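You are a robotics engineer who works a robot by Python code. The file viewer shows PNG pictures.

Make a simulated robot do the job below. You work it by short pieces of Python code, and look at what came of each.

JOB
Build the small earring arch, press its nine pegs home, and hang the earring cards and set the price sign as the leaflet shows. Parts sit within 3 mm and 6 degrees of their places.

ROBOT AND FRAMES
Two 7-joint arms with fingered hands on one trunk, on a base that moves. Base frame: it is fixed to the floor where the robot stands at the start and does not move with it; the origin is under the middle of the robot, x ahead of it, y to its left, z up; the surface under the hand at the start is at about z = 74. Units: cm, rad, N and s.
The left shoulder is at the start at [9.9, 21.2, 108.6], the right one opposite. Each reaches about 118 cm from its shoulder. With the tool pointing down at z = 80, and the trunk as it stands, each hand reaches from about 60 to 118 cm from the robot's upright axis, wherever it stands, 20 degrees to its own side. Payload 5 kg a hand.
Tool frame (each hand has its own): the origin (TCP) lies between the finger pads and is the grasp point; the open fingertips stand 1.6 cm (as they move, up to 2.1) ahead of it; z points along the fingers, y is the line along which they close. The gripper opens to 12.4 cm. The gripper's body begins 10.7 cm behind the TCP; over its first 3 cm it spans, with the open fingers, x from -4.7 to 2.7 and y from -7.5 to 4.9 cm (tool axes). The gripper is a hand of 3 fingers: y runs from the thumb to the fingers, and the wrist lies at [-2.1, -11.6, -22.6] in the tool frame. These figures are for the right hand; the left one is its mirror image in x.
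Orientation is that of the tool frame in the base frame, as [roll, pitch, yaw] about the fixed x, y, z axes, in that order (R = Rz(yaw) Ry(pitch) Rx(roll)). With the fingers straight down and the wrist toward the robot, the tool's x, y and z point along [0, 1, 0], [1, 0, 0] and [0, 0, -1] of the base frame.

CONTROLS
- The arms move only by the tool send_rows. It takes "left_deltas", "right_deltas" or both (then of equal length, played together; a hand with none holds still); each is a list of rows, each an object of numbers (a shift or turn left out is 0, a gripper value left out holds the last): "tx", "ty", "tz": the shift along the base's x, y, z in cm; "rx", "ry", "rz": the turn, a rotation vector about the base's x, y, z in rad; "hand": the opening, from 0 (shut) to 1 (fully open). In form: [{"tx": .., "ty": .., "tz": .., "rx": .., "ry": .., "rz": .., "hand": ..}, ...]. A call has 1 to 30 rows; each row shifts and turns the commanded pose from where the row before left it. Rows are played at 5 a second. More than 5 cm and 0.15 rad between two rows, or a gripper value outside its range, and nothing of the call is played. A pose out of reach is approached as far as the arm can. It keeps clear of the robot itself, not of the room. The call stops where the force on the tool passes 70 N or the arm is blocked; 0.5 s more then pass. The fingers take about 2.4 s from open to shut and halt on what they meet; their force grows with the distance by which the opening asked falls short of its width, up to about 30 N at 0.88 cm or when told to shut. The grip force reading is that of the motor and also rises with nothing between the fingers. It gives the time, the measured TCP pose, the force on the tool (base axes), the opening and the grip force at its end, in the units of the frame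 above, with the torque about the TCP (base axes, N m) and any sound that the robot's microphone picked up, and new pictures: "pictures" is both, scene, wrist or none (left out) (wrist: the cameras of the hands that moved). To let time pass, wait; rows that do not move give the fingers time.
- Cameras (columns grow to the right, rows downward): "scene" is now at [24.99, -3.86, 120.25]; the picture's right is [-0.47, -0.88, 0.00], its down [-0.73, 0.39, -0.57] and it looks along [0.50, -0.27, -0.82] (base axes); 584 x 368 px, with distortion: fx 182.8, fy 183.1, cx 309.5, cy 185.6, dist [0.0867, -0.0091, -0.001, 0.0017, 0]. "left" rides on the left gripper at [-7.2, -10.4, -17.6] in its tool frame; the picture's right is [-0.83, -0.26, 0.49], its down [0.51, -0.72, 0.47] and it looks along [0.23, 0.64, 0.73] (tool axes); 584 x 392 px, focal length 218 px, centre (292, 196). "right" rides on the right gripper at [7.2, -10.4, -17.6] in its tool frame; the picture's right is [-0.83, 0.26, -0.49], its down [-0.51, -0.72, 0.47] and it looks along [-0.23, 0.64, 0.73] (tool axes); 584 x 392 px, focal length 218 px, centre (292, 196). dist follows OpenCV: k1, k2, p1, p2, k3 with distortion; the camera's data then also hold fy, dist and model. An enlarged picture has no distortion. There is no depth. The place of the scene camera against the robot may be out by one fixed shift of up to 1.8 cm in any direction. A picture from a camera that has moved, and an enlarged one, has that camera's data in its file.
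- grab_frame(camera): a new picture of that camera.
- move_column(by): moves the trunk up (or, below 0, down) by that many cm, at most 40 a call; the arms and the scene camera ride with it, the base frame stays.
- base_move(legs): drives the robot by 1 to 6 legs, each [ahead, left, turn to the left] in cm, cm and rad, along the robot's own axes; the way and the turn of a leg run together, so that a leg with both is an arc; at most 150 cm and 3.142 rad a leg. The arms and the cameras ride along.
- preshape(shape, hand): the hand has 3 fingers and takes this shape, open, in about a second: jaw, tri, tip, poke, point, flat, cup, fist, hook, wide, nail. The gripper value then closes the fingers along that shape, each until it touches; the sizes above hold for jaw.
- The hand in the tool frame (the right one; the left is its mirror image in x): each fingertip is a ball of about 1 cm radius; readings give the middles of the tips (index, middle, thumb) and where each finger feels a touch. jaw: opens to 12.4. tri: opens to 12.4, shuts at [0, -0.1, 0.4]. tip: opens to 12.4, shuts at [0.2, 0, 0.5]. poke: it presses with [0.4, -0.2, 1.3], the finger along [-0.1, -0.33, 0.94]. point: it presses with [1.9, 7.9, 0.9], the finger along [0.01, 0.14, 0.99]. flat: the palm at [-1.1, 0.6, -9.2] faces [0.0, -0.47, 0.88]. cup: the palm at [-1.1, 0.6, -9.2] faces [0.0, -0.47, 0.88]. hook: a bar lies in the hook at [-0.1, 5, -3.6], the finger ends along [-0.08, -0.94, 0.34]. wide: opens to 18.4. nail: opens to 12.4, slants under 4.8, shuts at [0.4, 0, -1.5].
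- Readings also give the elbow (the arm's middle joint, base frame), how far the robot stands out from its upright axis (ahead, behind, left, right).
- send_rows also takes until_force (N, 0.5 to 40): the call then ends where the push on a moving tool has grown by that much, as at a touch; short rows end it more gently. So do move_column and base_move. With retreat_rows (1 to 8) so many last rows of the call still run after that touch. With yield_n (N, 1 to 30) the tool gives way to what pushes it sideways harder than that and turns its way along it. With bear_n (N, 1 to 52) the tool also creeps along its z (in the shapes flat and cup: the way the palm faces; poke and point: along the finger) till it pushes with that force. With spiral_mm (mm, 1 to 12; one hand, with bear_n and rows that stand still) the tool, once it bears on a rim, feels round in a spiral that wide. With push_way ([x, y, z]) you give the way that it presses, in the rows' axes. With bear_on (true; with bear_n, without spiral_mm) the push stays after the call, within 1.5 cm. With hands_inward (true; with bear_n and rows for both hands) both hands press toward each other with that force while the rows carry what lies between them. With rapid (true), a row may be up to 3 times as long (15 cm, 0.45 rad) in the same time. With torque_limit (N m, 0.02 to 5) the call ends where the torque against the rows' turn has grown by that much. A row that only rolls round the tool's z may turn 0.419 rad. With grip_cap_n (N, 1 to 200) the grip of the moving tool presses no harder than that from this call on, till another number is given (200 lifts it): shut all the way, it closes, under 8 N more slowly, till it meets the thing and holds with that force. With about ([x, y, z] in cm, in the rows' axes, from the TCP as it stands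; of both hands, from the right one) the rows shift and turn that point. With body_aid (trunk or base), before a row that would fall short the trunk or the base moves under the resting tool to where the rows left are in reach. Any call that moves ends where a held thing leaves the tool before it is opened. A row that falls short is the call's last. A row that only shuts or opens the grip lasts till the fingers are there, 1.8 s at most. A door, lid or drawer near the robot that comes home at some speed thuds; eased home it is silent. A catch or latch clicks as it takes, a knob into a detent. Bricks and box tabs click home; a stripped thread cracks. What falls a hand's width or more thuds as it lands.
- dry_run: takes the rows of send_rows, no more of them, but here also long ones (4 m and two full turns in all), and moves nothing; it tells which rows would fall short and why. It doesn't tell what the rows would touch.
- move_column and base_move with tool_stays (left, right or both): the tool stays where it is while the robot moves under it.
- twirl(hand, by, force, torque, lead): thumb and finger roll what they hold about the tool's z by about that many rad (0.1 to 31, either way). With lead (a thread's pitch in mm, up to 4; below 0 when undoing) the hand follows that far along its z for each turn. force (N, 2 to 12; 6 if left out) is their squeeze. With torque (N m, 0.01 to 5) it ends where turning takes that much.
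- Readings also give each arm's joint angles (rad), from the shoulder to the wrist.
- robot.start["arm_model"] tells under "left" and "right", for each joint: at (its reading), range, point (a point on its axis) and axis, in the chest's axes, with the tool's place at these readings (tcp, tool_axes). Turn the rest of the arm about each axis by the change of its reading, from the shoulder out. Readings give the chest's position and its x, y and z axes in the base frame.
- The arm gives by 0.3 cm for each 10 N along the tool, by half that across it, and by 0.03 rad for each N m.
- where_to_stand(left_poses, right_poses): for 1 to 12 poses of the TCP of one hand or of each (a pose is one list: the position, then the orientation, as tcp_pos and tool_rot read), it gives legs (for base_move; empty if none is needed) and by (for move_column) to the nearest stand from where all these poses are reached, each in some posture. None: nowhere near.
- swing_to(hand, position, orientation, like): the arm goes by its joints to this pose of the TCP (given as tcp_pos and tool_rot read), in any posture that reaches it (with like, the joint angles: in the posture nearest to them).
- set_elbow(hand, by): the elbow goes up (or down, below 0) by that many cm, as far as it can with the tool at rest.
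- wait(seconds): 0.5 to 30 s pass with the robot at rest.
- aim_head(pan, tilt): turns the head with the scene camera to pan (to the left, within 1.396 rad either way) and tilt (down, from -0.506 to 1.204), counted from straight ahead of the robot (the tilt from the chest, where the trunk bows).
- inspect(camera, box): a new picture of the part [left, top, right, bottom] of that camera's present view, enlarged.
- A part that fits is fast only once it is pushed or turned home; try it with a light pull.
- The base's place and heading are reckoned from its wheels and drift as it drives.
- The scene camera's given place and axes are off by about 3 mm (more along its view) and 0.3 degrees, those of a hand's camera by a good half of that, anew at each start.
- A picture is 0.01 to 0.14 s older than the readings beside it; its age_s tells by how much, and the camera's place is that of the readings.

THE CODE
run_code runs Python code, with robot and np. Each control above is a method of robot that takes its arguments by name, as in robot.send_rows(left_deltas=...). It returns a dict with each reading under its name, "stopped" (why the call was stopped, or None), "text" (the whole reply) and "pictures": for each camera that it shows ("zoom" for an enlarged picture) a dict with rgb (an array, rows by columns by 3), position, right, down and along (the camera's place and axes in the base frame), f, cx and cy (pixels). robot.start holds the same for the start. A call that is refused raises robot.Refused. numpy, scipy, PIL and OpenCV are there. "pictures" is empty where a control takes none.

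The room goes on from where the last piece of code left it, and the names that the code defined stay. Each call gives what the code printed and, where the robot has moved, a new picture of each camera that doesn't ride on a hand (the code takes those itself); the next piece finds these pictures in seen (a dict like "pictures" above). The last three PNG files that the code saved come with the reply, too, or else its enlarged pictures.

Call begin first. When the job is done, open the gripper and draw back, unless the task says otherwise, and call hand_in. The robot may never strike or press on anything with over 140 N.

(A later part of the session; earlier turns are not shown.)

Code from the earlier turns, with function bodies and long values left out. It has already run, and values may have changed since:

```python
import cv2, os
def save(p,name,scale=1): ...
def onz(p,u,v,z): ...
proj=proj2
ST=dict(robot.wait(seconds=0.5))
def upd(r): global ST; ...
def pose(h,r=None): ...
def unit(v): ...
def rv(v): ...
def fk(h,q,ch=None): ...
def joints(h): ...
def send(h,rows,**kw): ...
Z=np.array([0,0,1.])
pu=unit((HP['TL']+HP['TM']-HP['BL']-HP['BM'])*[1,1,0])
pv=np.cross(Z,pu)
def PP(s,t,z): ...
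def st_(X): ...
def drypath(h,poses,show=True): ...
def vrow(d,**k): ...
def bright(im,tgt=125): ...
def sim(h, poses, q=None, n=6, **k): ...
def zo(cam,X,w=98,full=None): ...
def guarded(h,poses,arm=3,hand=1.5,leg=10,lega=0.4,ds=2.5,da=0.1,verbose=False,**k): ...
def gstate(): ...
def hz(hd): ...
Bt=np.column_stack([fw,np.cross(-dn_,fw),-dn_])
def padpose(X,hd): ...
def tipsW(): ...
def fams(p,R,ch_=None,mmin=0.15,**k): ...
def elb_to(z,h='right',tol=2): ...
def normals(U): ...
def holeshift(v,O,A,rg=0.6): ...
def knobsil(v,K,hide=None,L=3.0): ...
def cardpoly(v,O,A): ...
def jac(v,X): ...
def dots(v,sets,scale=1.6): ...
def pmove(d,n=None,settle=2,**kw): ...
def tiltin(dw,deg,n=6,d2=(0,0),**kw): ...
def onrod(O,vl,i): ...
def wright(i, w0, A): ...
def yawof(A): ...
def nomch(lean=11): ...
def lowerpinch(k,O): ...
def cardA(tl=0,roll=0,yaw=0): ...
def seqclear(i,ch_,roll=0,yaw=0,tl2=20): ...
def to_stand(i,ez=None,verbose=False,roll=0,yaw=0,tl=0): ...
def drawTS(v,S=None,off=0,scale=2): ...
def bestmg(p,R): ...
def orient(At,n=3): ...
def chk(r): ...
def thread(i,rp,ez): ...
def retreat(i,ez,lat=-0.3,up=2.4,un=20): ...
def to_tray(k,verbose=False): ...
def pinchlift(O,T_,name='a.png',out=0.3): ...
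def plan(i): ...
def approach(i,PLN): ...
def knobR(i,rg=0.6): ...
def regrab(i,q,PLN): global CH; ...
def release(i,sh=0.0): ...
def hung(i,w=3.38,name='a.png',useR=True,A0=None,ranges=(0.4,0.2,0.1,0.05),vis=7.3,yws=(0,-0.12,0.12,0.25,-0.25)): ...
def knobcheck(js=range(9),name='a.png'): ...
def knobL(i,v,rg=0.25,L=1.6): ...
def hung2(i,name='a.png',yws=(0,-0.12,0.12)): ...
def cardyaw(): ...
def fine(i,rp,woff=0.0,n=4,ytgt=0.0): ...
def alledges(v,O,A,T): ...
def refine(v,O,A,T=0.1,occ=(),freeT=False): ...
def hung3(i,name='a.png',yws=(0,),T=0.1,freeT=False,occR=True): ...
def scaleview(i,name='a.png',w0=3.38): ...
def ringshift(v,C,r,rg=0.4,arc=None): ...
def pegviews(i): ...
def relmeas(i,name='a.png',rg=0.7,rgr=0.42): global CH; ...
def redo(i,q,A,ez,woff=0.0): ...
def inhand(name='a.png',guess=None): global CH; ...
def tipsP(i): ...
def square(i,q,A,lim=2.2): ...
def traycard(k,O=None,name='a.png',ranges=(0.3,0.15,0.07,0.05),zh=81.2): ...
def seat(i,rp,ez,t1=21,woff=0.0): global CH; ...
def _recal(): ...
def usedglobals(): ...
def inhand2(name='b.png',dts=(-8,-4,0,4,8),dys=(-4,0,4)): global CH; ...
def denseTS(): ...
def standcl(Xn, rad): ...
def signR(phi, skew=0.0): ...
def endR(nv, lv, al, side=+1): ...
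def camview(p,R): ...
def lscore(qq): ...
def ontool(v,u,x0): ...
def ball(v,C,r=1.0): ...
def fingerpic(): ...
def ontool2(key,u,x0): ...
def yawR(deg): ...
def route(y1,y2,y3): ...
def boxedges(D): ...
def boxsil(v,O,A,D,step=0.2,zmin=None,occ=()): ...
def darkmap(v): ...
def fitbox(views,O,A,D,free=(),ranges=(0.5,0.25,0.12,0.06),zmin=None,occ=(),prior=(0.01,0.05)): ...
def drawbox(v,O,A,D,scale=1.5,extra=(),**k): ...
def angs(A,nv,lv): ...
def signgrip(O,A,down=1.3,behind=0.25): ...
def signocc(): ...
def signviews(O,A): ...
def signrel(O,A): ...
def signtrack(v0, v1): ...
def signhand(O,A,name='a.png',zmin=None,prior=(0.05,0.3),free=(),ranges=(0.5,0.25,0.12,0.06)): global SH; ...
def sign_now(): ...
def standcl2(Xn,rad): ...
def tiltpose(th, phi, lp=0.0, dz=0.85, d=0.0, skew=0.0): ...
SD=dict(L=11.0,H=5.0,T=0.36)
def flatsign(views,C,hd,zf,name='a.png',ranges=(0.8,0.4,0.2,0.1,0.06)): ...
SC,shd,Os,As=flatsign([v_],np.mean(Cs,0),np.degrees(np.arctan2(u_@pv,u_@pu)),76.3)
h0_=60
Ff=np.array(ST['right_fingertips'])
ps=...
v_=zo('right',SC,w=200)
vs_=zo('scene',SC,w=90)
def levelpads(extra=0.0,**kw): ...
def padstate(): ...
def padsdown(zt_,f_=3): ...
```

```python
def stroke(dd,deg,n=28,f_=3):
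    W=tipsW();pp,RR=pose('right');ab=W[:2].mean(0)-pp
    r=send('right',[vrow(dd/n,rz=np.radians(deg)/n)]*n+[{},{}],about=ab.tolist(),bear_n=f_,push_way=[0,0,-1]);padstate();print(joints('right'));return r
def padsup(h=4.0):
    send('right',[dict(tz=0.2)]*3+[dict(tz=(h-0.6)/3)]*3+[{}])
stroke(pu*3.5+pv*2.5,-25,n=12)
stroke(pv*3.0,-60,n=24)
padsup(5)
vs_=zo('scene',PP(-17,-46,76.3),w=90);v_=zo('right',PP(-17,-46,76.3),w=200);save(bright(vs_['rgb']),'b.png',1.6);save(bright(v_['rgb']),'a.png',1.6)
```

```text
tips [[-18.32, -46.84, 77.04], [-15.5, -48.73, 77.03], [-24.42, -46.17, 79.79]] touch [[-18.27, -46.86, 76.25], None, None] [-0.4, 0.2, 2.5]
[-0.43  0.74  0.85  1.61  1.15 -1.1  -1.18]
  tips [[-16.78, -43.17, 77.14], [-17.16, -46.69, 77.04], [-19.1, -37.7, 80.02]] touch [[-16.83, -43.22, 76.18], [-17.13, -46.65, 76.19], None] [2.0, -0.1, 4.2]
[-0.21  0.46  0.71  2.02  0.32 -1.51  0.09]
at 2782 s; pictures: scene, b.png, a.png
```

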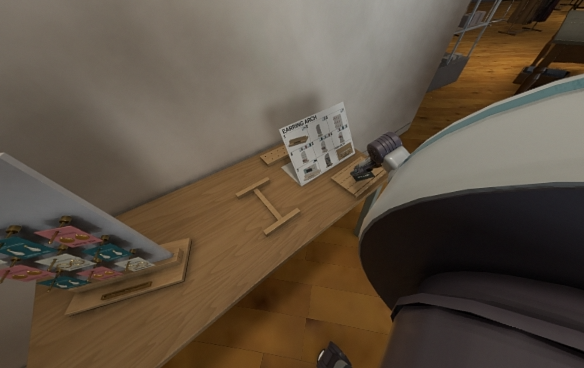

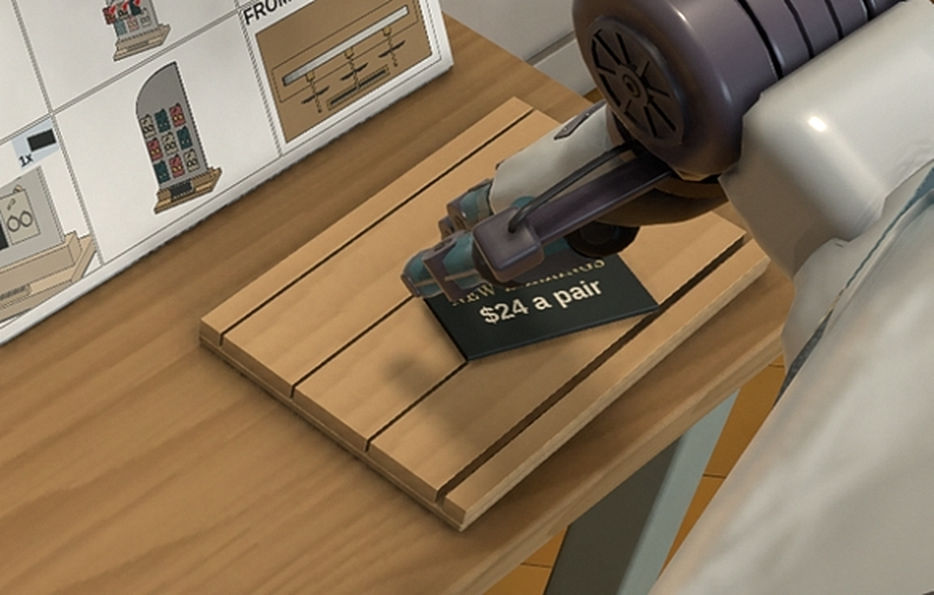

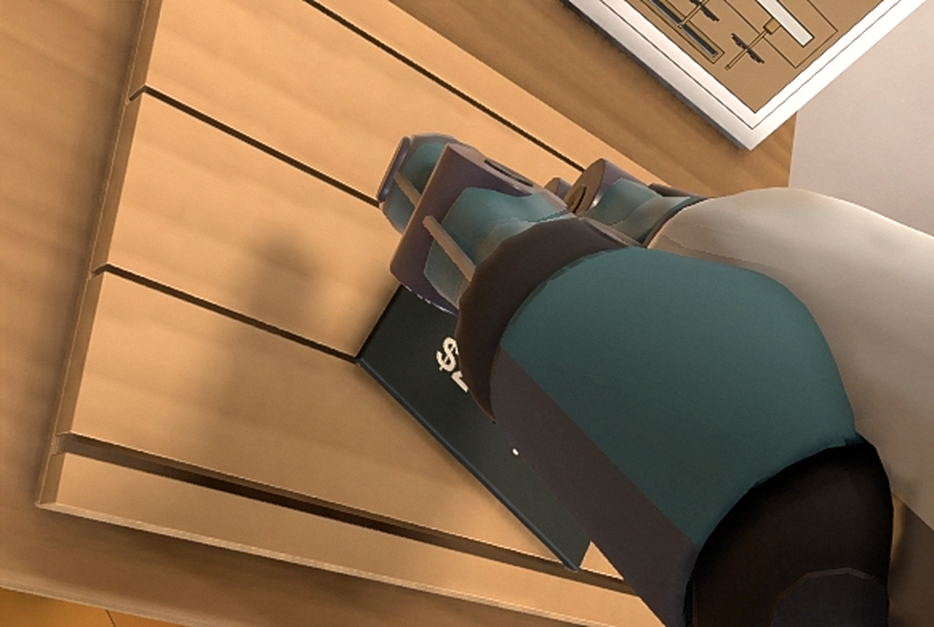

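```python
guarded('right',[padpose(PP(-17,-42,86),15)],arm=4,hand=2,leg=12,lega=0.35);upd(robot.wait(seconds=0.5))
vs_=zo('scene',PP(-18,-46,76.3),w=90);v_=zo('right',PP(-19,-50,76.3),w=170);save(bright(vs_['rgb']),'b.png',1.6)
SC,shd,Os,As=flatsign([v_],PP(-18.9,-50.3,0),-23,76.3)
```

```text
sign centre [-17.73 -51.83  73.14] heading -20.2 normal [-0.13  0.07  0.99] 0.0069 101
at 2785 s; pictures: scene, b.png, a.png
```

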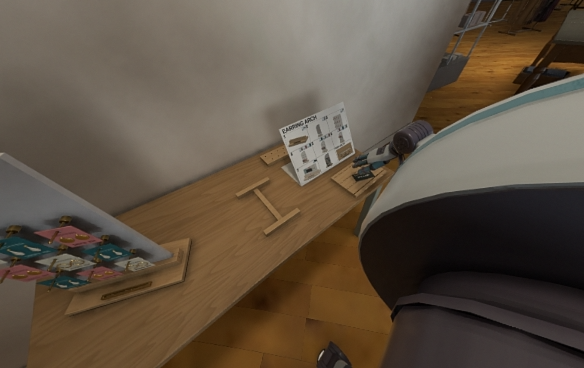

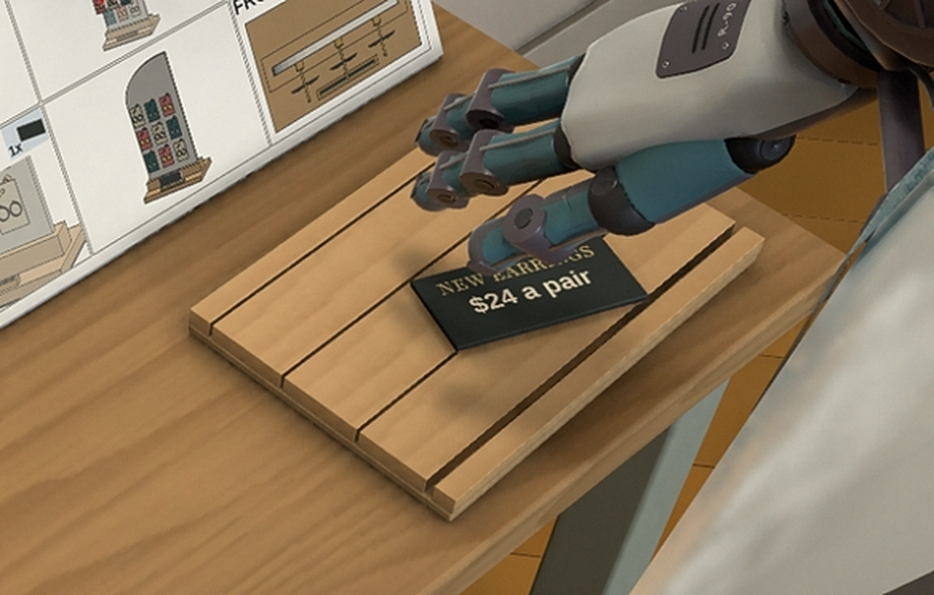

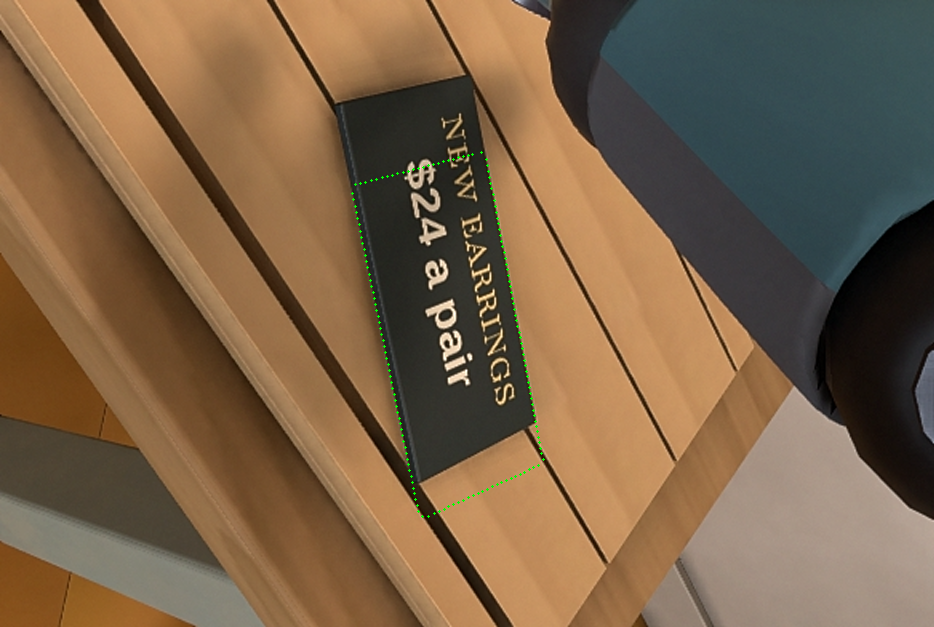

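```python
def blobsign(v,near,zf,hd0):
    im=np.asarray(v['rgb']).astype(np.float32);M=((im[...,0]-im[...,2]*1.15<6)&(im.mean(2)<0.6*np.percentile(im.mean(2),70))).astype(np.uint8)
    M=cv2.morphologyEx(M,cv2.MORPH_CLOSE,np.ones((3,3),np.uint8));cs,_=cv2.findContours(M,cv2.RETR_EXTERNAL,cv2.CHAIN_APPROX_NONE);F=np.zeros_like(M)
    cv2.drawContours(F,cs,-1,1,-1);F=cv2.morphologyEx(F,cv2.MORPH_OPEN,np.ones((9,9),np.uint8));cs,_=cv2.findContours(F,cv2.RETR_EXTERNAL,cv2.CHAIN_APPROX_NONE);best=None
    for c_ in cs:
        if len(c_)<100: continue
        P_=np.array([st_(onz(v,u[0]+0.5,u[1]+0.5,zf))[:2] for u in c_[::3,0]],np.float32);(cx_,cy_),(w_,h_),a_=cv2.minAreaRect(P_)
        if w_>h_: w_,h_,a_=h_,w_,a_+90
        sc_=abs(w_-5)+abs(h_-11)+0.1*np.linalg.norm(st_(near)[:2]-[cx_,cy_])
        if best is None or sc_<best[0]: best=(sc_,cx_,cy_,w_,h_,(a_-hd0+90)%180-90+hd0)
    print('blob',np.round(best,2).tolist());return PP(best[1],best[2],0),best[5]
def findsign(v,near,zf,hd0,name='a.png'):
    C,hd=blobsign(v,near,zf-0.1,hd0);return flatsign([v],C,hd,zf-0.2,name=name,ranges=(0.4,0.2,0.1,0.06))
SC,shd,Os,As=findsign(v_,SC,76.45,-20)
```

```text
blob [0.59, -19.33, -48.32, 5.1, 10.9, -20.54]
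sign centre [-19.15 -48.4   76.13] heading -20.5 normal [ 0.02 -0.    1.  ] 0.0007 156
at 2785 s; pictures: a.png
```

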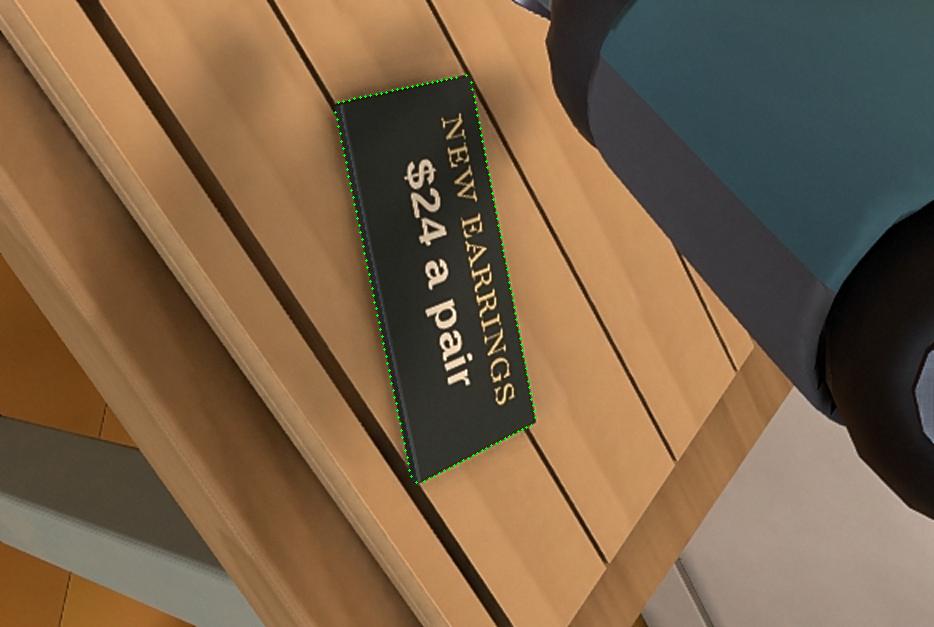

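```python
def padgo(X,hd,zf):
    p_,R_=padpose(X*[1,1,0]+Z*(zf+4),hd);pp,RR=pose('right')
    guarded('right',[(p_,R_)],arm=4,hand=1.5,leg=12,lega=0.35);upd(robot.wait(seconds=0.5));levelpads()
    d_=(X-tipsW()[:2].mean(0))*[1,1,0];send('right',[vrow(d_/2)]*2+[{}]);padsdown(zf-0.2)
tl_=rv(Z*np.radians(3.0))@pv
padgo(SC-As[:,1]*1.8,5,76.45)
stroke(tl_*7-pu*0.3,0,n=18)
vs_=zo('scene',PP(-18,-42,76.3),w=90);save(bright(vs_['rgb']),'b.png',1.6);v_=zo('right',PP(-19,-42,76.3),w=200);save(bright(v_['rgb']),'a.png',1.6)
```

```text
STOP: stopped in row 7 (right hand): the force on the tool changed by as much as was asked; the commanded pose now lies on the row's line, as far along as the tool got
  tips [[-20.23, -48.61, 77.16], [-18.64, -51.54, 77.18], [-25.05, -44.94, 80.08]] touch [[-20.18, -48.6, 76.35], [-18.61, -51.66, 76.26], None] [-0.3, -0.1, 2.5]
  tips [[-20.89, -41.6, 76.97], [-19.2, -44.65, 77.12], [-25.62, -37.99, 80.01]] touch [None, [-19.21, -44.66, 76.26], None] [-0.1, -0.4, 3.8]
[-0.42  0.5   0.83  1.98  0.68 -1.25 -0.45]
at 2797 s; pictures: scene, b.png, a.png
```

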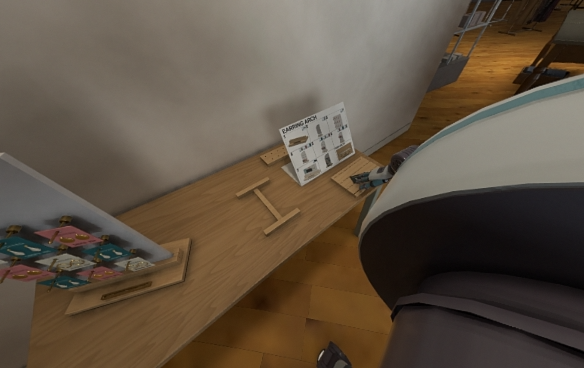

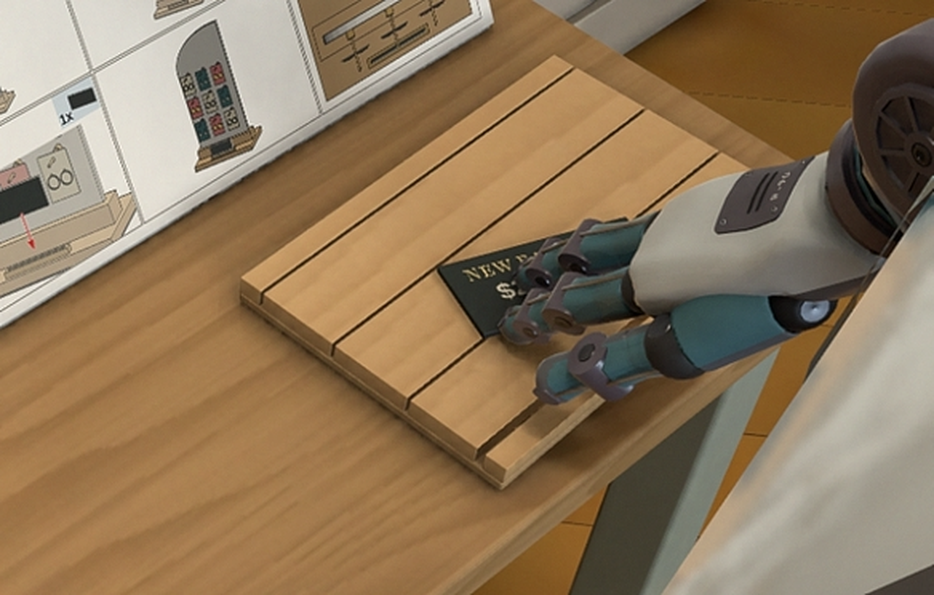

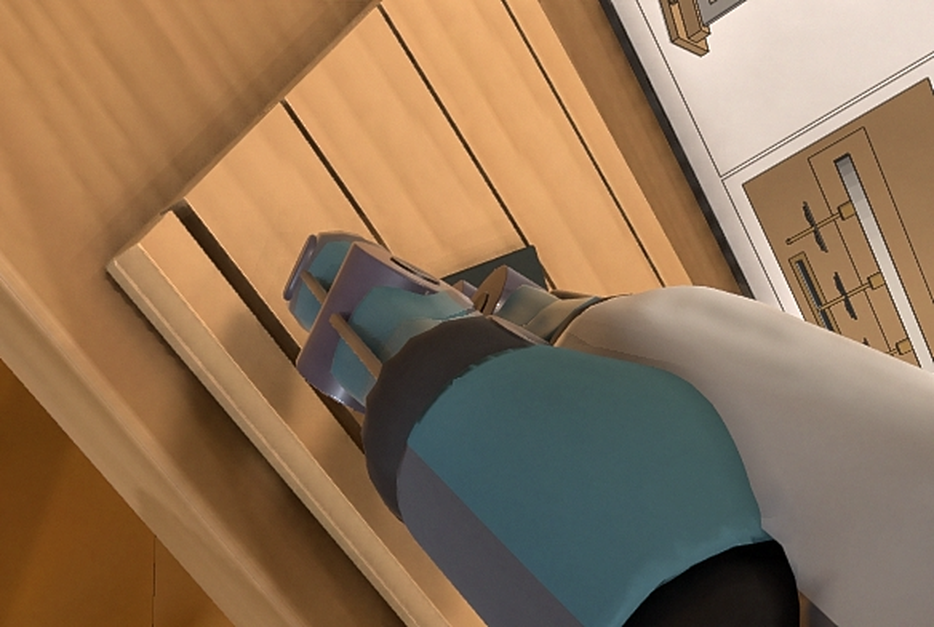

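```python
padsup(8)
guarded('right',[padpose(PP(-17,-42,87),15)],arm=4,hand=2,leg=12,lega=0.35);upd(robot.wait(seconds=0.5))
v_=zo('right',PP(-19,-48,76.3),w=170);SC,shd,Os,As=findsign(v_,SC,76.45,-20)
vs_=zo('scene',PP(-19,-47,76.3),w=90);save(bright(vs_['rgb']),'b.png',2)
def dnR(hd,lean=0):
    y_=hz(hd);R=np.stack([np.cross(y_,-Z),y_,-Z],1);return R@rv(np.array([np.radians(lean),0,0]))
for hy in (shd,shd+180):
    ps=[(SC*[1,1,0]+Z*90,dnR(hy)),(SC*[1,1,0]+Z*77,dnR(hy)),(PP(-18,-38,79),dnR(hy-50)),(PP(-18,-26,78),dnR(hy-105)),(PP(-23,-23,75.5),dnR(hy-160))]
    print(hy,[(f_[0],f_[1],f_[2]) for f_ in fams(*ps[1],mmin=0.1,pegs=False)],[(f_[0],f_[1],f_[2]) for f_ in fams(*ps[-1],mmin=0.1,pegs=False)])
    for k_ in range(1,len(ps)+1): o_=sim('right',ps[:k_],pegs=False);print('  ',o_['arm'],o_['hand'],o_['mg'],o_['err'],o_['q'].round(2),fk('right',o_['q'])[2][3].round(0))
```

```text
blob [0.44, -19.6, -46.33, 5.03, 10.8, -20.35]
sign centre [-19.32 -46.47  75.98] heading -20.3 normal [ 0.02 -0.    1.  ] 0.0006 156
-20.349852456191478 [('A', [-0.4, 0.71, 0.68, 1.77, 0.74, -0.88, 0.3], 0.75), ('B', [-0.64, 0.93, 0.61, 1.77, -2.4, 0.68, -2.53], 0.46)] [('A', [0.92, 1.33, -1.24, 1.74, 1.63, -1.56, -2.56], 0.44), ('B', [1.4, 1.33, -1.82, 1.74, -1.42, 1.43, 0.57], 0.57)]
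   26.5 13.6 0.46 0.0 [-0.12  0.55  0.96  1.94  0.71 -1.36  0.03] [-24. -47.  96.]
   17.4 3.2 0.46 0.0 [-0.1   0.44  0.85  1.77  0.64 -1.13 -0.06] [-24. -43.  93.]
   14.3 3.2 0.46 0.0 [ 0.2   0.16  0.74  1.98 -0.24 -1.52  0.71] [-13. -29.  86.]
   11.6 3.2 0.07 0.0 [ 0.5  -0.09  0.69  1.87 -0.91 -1.94  1.39] [  1. -16.  87.]
   11.1 3.2 0.03 0.0 [ 0.93 -0.27  1.25  1.74 -1.28 -1.98  1.94] [16. -8. 96.]
159.65014754380852 [('A', [1.56, 0.35, 2.03, 1.19, -1.97, -1.5, 2.22], 0.5), ('B', [1.53, 1.39, -2.0, 1.19, -1.13, 1.48, 0.21], 0.53)] [('A', [-0.76, 1.14, 0.32, 2.12, 0.27, -0.65, 1.09], 0.39), ('B', [-0.86, 2.21, -0.34, 2.12, 2.59, 0.9, -0.26], 0.28)]
   17.7 13.0 0.19 0.0 [-0.48  1.58  0.31  1.38  1.9  -1.72 -2.81] [ -5. -66. 132.]
   11.5 3.2 0.03 0.6 [-1.12  1.82  0.48  1.22  2.19 -1.35 -2.97] [  5. -64. 132.]
   11.4 3.2 0.03 0.6 [-0.99  1.67  0.49  1.36  2.49 -1.15 -2.32] [ -2. -66. 132.]
   11.4 3.2 0.03 0.6 [-1.05  1.42  0.63  1.81  2.14 -0.45 -1.22] [-13. -67. 129.]
   11.4 3.2 0.03 0.6 [-0.6   0.88  0.36  2.13  0.46 -0.75  0.67] [-30. -58. 112.]
at 2800 s; pictures: scene, a.png, b.png
```

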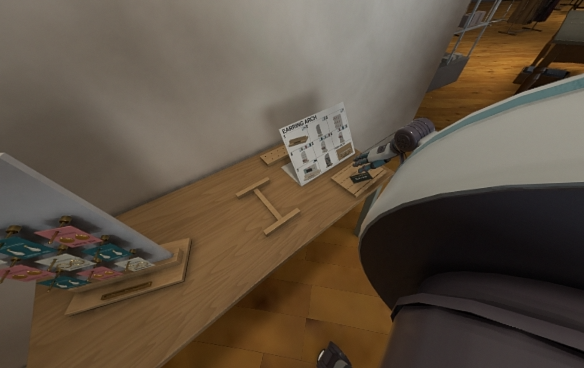

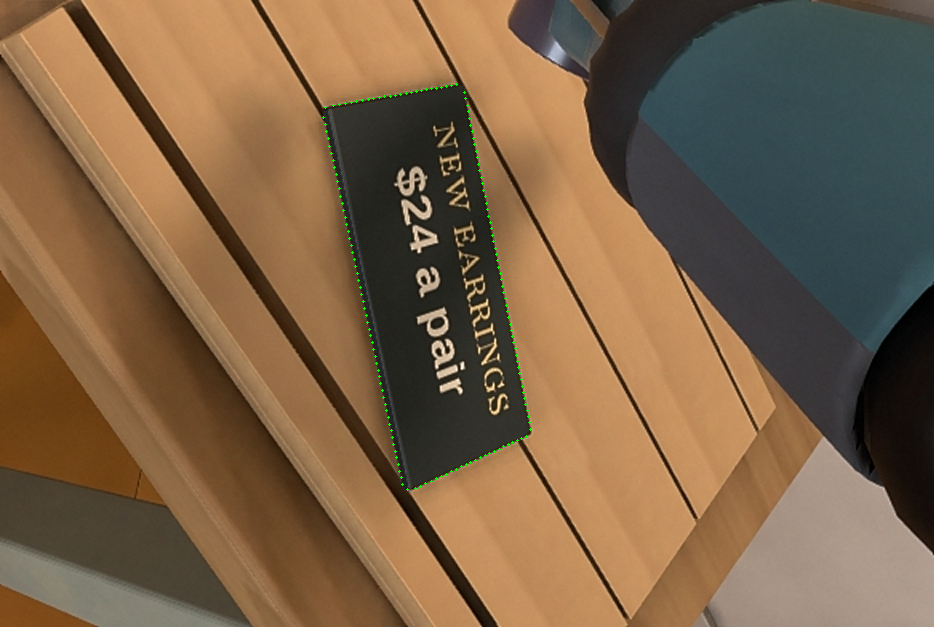

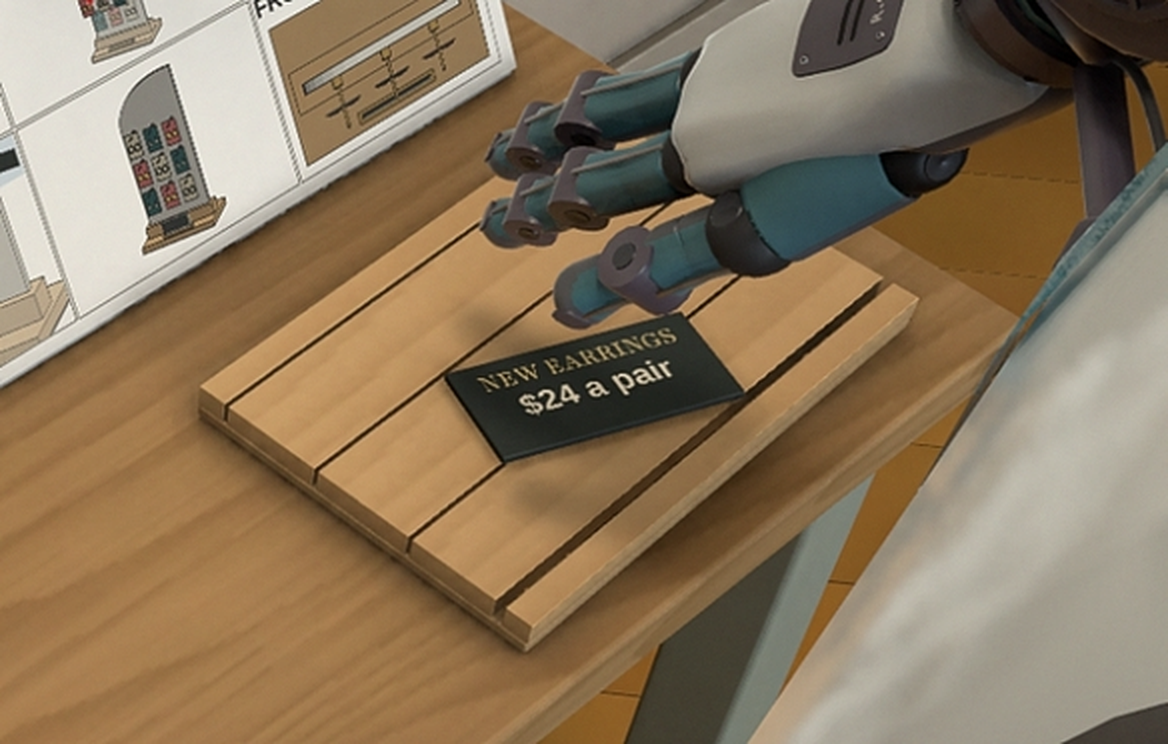

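```python
guarded('right',[(SC*[1,1,0]+Z*92,dnR(shd,-10))],arm=4,hand=2,leg=12,lega=0.35)
upd(robot.preshape(shape='nail',hand='right'));print(ST['right_fingertips'],ST['right_opening'])
for op in (0.7,0.55,0.48,0.4):
    send('right',[{'hand':op},{},{}],grip_cap_n=200);upd(robot.wait(seconds=0.7));gstate()
send('right',[{'hand':0.5},{},{}]);upd(robot.wait(seconds=0.7));gstate()
guarded('right',[(SC*[1,1,0]+Z*82,dnR(shd))],arm=4,hand=2,leg=12,lega=0.35);upd(robot.wait(seconds=0.7))
vs_=zo('scene',SC+Z*3,w=80);save(bright(vs_['rgb']),'b.png',2)
v_=zo('right',SC+Z*2,w=190);save(bright(v_['rgb']),'a.png',2)
```

```text
[[0.13, 7.23, 0.29], [-1.28, -0.36, -5.45], [1.16, -6.43, 0.52]] 11.84
  op 8.37 gf 0.0 None [0.04, 5.23, 0.51] [-0.11, -5.39, 0.24] [-0.16, -0.2, 0.05] z 91.93
  op 6.93 gf 0.1 None [0.05, 4.25, 0.23] [-0.35, -4.41, 0.01] [0.04, 0.04, -0.05] z 91.93
  op 5.91 gf 0.0 None [0.14, 3.89, -0.57] [0.14, -4.01, -0.74] [0.13, -0.02, -0.17] z 91.93
  op 4.97 gf 0.1 None [0.25, 3.49, -1.29] [0.21, -3.56, -1.51] [0.23, -0.03, -0.09] z 91.93
  op 6.22 gf 0.0 None [0.17, 4.08, -0.29] [0.03, -4.15, -0.45] [0.11, -0.09, 0.09] z 91.93
at 2817 s; pictures: scene, b.png, a.png
```

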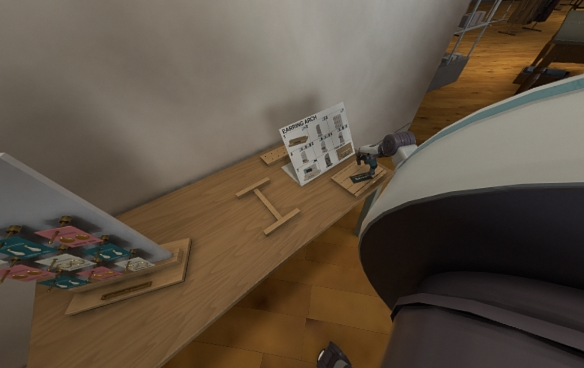

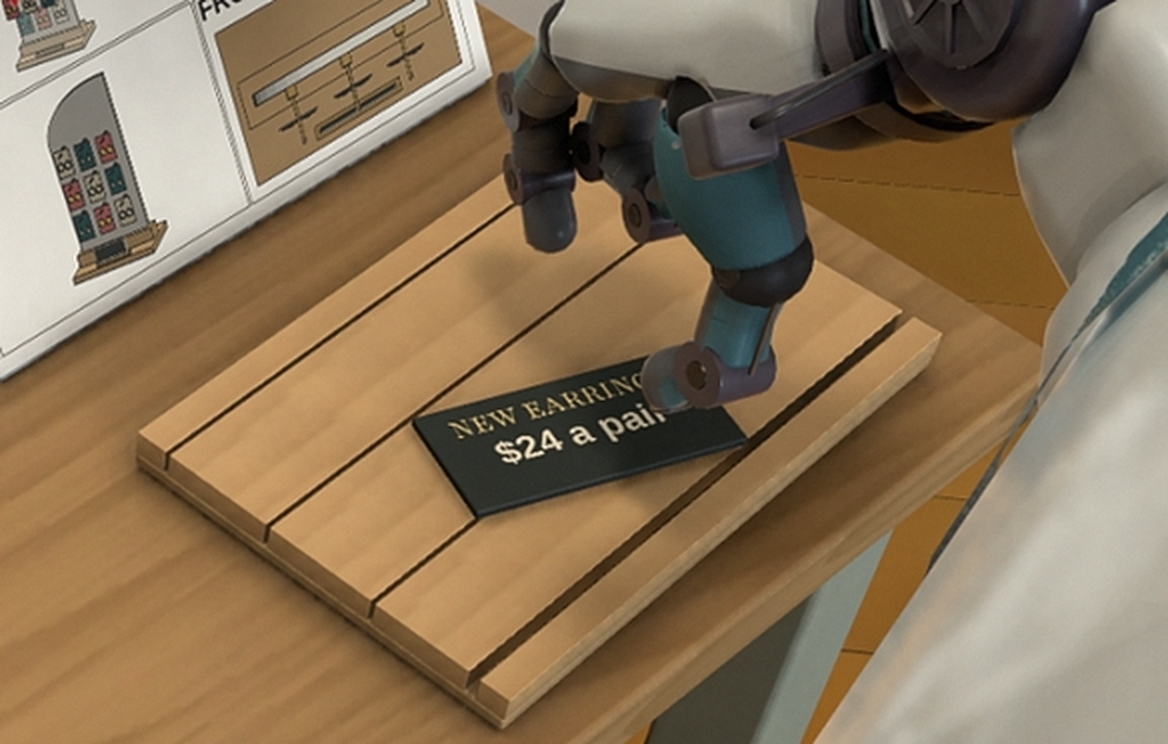

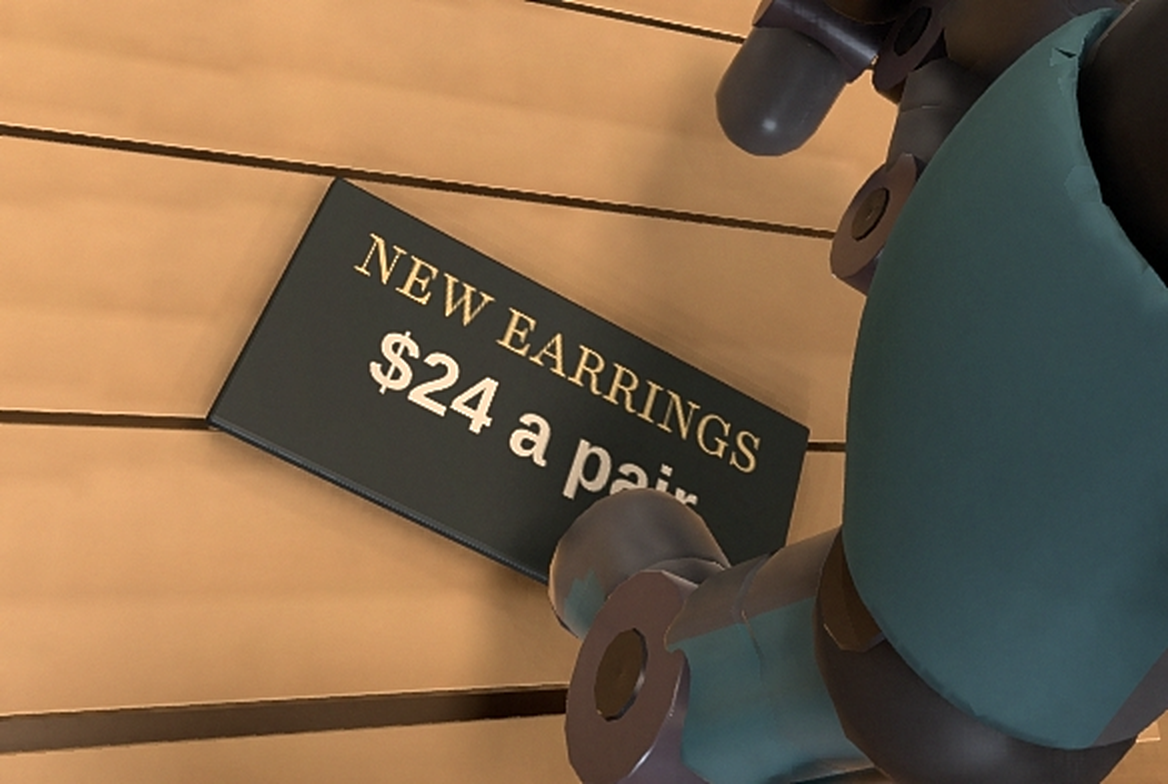

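```python
send('right',[{'hand':0.41},{},{}]);upd(robot.wait(seconds=0.7))
def nailrel(C,hd):
    u_=hz(hd);A=np.column_stack([u_,np.cross(Z,u_),Z]);pp,RR=pose('right')
    f_=lambda L:[None if t is None else (A.T@(pp+RR@np.array(t)-C*[1,1,0])).round(2).tolist() for t in L]
    print('  tips',f_(ST['right_fingertips'])[::2],'touch',f_(ST.get('right_touch') or []),'gf',ST['right_grip_force'] if 'right_grip_force' in ST else '',ST['right_wrist_force'])
def centretips(C):
    d_=(C-tipsW()[::2].mean(0))*[1,1,0];send('right',[vrow(d_/2)]*2+[{},{}])
gap=tipsW()[::2,2].min()-1.2-76.0;send('right',[dict(tz=-(gap-1.2)/4)]*4+[{}]);upd(robot.wait(seconds=0.5))
v_=zo('right',SC,w=190);O2,A2,_,e_,ni_=fitbox([v_],Os,As,SD,ranges=(0.4,0.2,0.1,0.06),occ=[(x_,1.5) for x_ in tipsW()]+signocc(),prior=(0.02,1.0));C2=O2-A2[:,0]*2.5
d_=unit(C2-v_['position']);C3=C2+d_*(76.2-C2[2])/d_[2];print(st_(C2),st_(C3),e_,ni_);SC=(C2+C3)/2
centretips(SC);nailrel(SC,shd)
r=send('right',[dict(tz=-0.2)]*10,until_force=1.5);r=send('right',[{},{},{}],bear_n=3,push_way=[0,0,-1]);nailrel(SC,shd)
vs_=zo('scene',SC+Z*1,w=70);save(bright(vs_['rgb']),'b.png',2)
v_=zo('right',SC+Z*0.5,w=170);save(drawbox(v_,O2,A2,SD,2),'a.png')
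```

```text
[-19.37 -46.38  76.04] [-19.43 -46.29  76.2 ] 0.0006821115253074271 79
  tips [[3.56, -0.04, 78.46], [-3.66, -0.11, 78.68]] touch [] gf 0.1 [-0.3, 0.0, -0.5]
STOP: stopped in row 10 (right hand): the force on the tool changed by as much as was asked; the commanded pose now lies on the row's line, as far along as the tool got
  tips [[3.46, -0.01, 77.05], [-3.68, -0.08, 77.13]] touch [[3.07, 0.4, 75.96], None, None] gf 0.1 [0.2, -0.1, 3.5]
at 2825 s; pictures: scene, b.png, a.png
```

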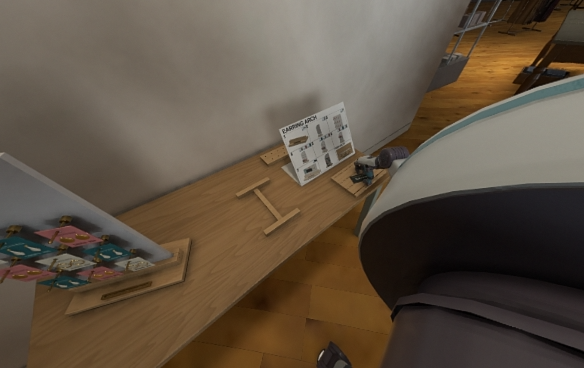

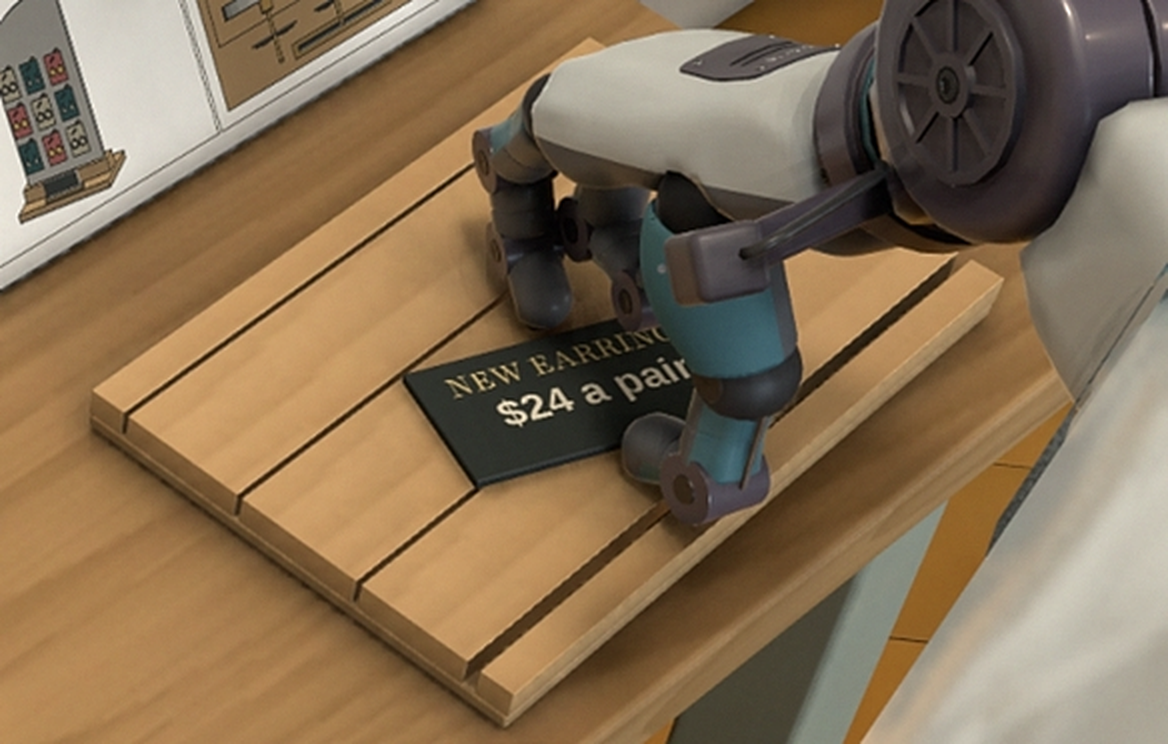

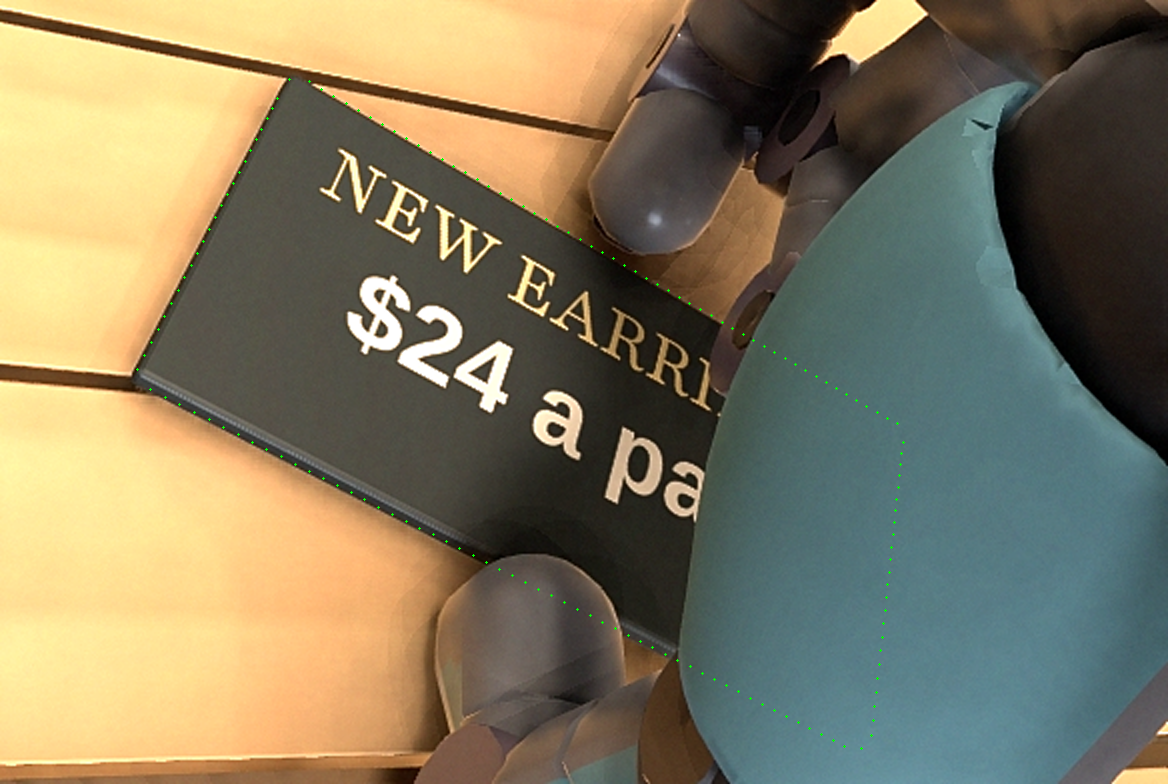

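```python
pp,RR=pose('right');W=tipsW();w_=-np.cross(Z,hz(shd))*np.radians(1.3)
print((rv(w_)@(W[2]-W[0]))[2],(W[2]-W[0])[2])
send('right',[dict(rx=w_[0],ry=w_[1],rz=w_[2]),{},{},{}],about=(W[0]-pp).tolist(),bear_n=3,push_way=[0,0,-1]);nailrel(SC,shd)
r=send('right',[{'hand':0.0},{},{},{},{},{}],grip_cap_n=5,bear_n=3,push_way=[0,0,-1]);print(r['stopped']);gstate();nailrel(SC,shd)
vs_=zo('scene',SC+Z*1,w=70);save(bright(vs_['rgb']),'b.png',2)
v_=zo('right',SC+Z*0.5,w=170);save(drawbox(v_,O2,A2,SD,2),'a.png')
```

```text
-0.08904805536832772 0.0729661501020189
  tips [[3.48, 0.04, 77.02], [-3.73, -0.05, 77.09]] touch [[3.2, 0.37, 75.99], None, None] gf 0.0 [0.1, -1.1, 2.8]
None
  op 4.08 gf 4.1 [[-0.22, 2.38, -0.61], None, [0.21, -2.67, -0.7]] [0.42, 3.0, -1.36] [0.31, -3.24, -1.61] [-0.26, -0.27, 1.35] z 75.55
  tips [[2.93, 0.23, 76.97], [-3.32, 0.11, 77.1]] touch [[2.32, -0.41, 76.21], None, [-2.73, 0.01, 76.2]] gf 4.1 [-0.2, 0.5, 1.8]
at 2828 s; pictures: scene, b.png, a.png
```

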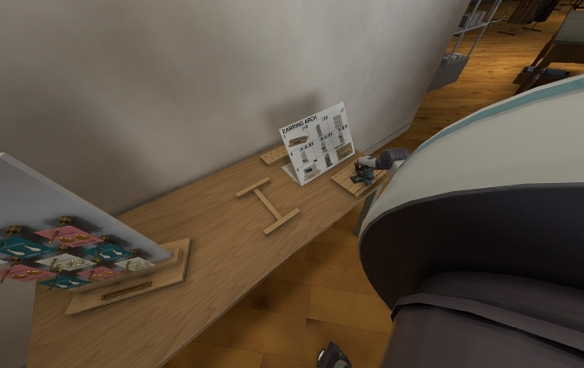

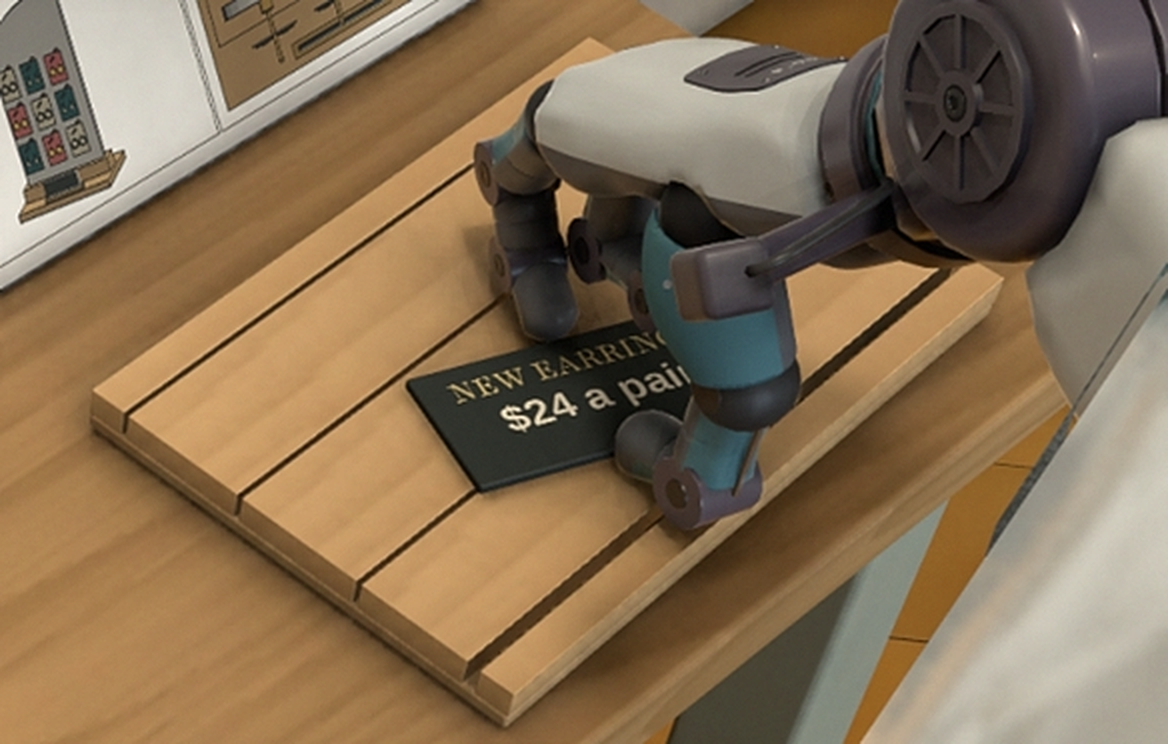

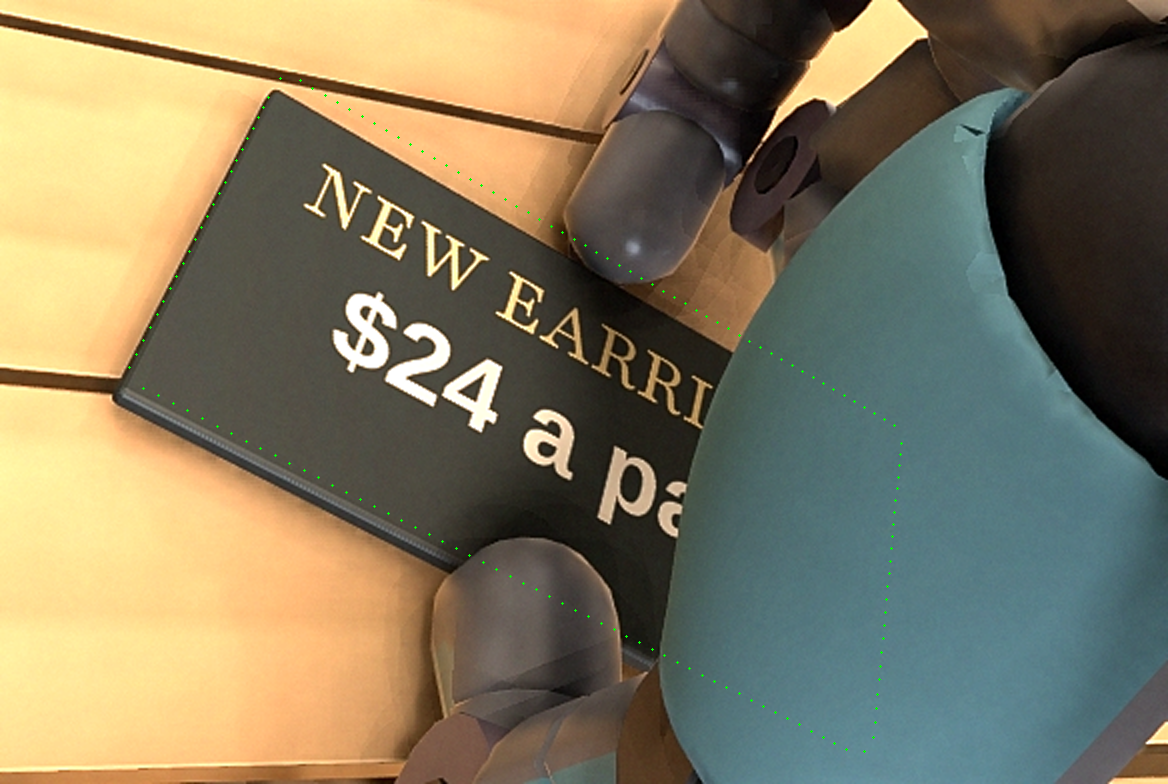

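```python
r=send('right',[dict(tz=0.2)]*2+[{},{}]);print(r['stopped']);upd(robot.wait(seconds=2));gstate();nailrel(SC,shd)
vs_=zo('scene',SC+Z*1,w=70);save(bright(vs_['rgb']),'b.png',2)
v_=zo('right',SC+Z*0.5,w=170);O3,A3,_,e_,ni_=fitbox([v_],O2-A2[:,0]*0.3+Z*0.2,A2,SD,ranges=(0.4,0.2,0.1,0.06),occ=[(x_,1.5) for x_ in tipsW()]+signocc(),prior=(0.02,0.1));print(st_(O3-A3[:,0]*2.5),A3[:,2],e_,ni_);save(drawbox(v_,O3,A3,SD,2),'a.png')
```

```text
None
  op 4.06 gf 5.2 [[-0.2, 2.39, -0.58], None, [0.27, -2.58, -0.69]] [0.42, 3.0, -1.36] [0.31, -3.24, -1.61] [-0.1, 0.04, -0.01] z 75.76
  tips [[2.91, 0.14, 77.18], [-3.34, 0.01, 77.31]] touch [[2.31, -0.48, 76.38], None, [-2.66, -0.02, 76.41]] gf 5.2 [-0.5, -0.5, -0.3]
[-19.57 -46.27  76.2 ] [ 0.03 -0.01  1.  ] 0.0011554914708032183 67
at 2831 s; pictures: scene, b.png, a.png
```

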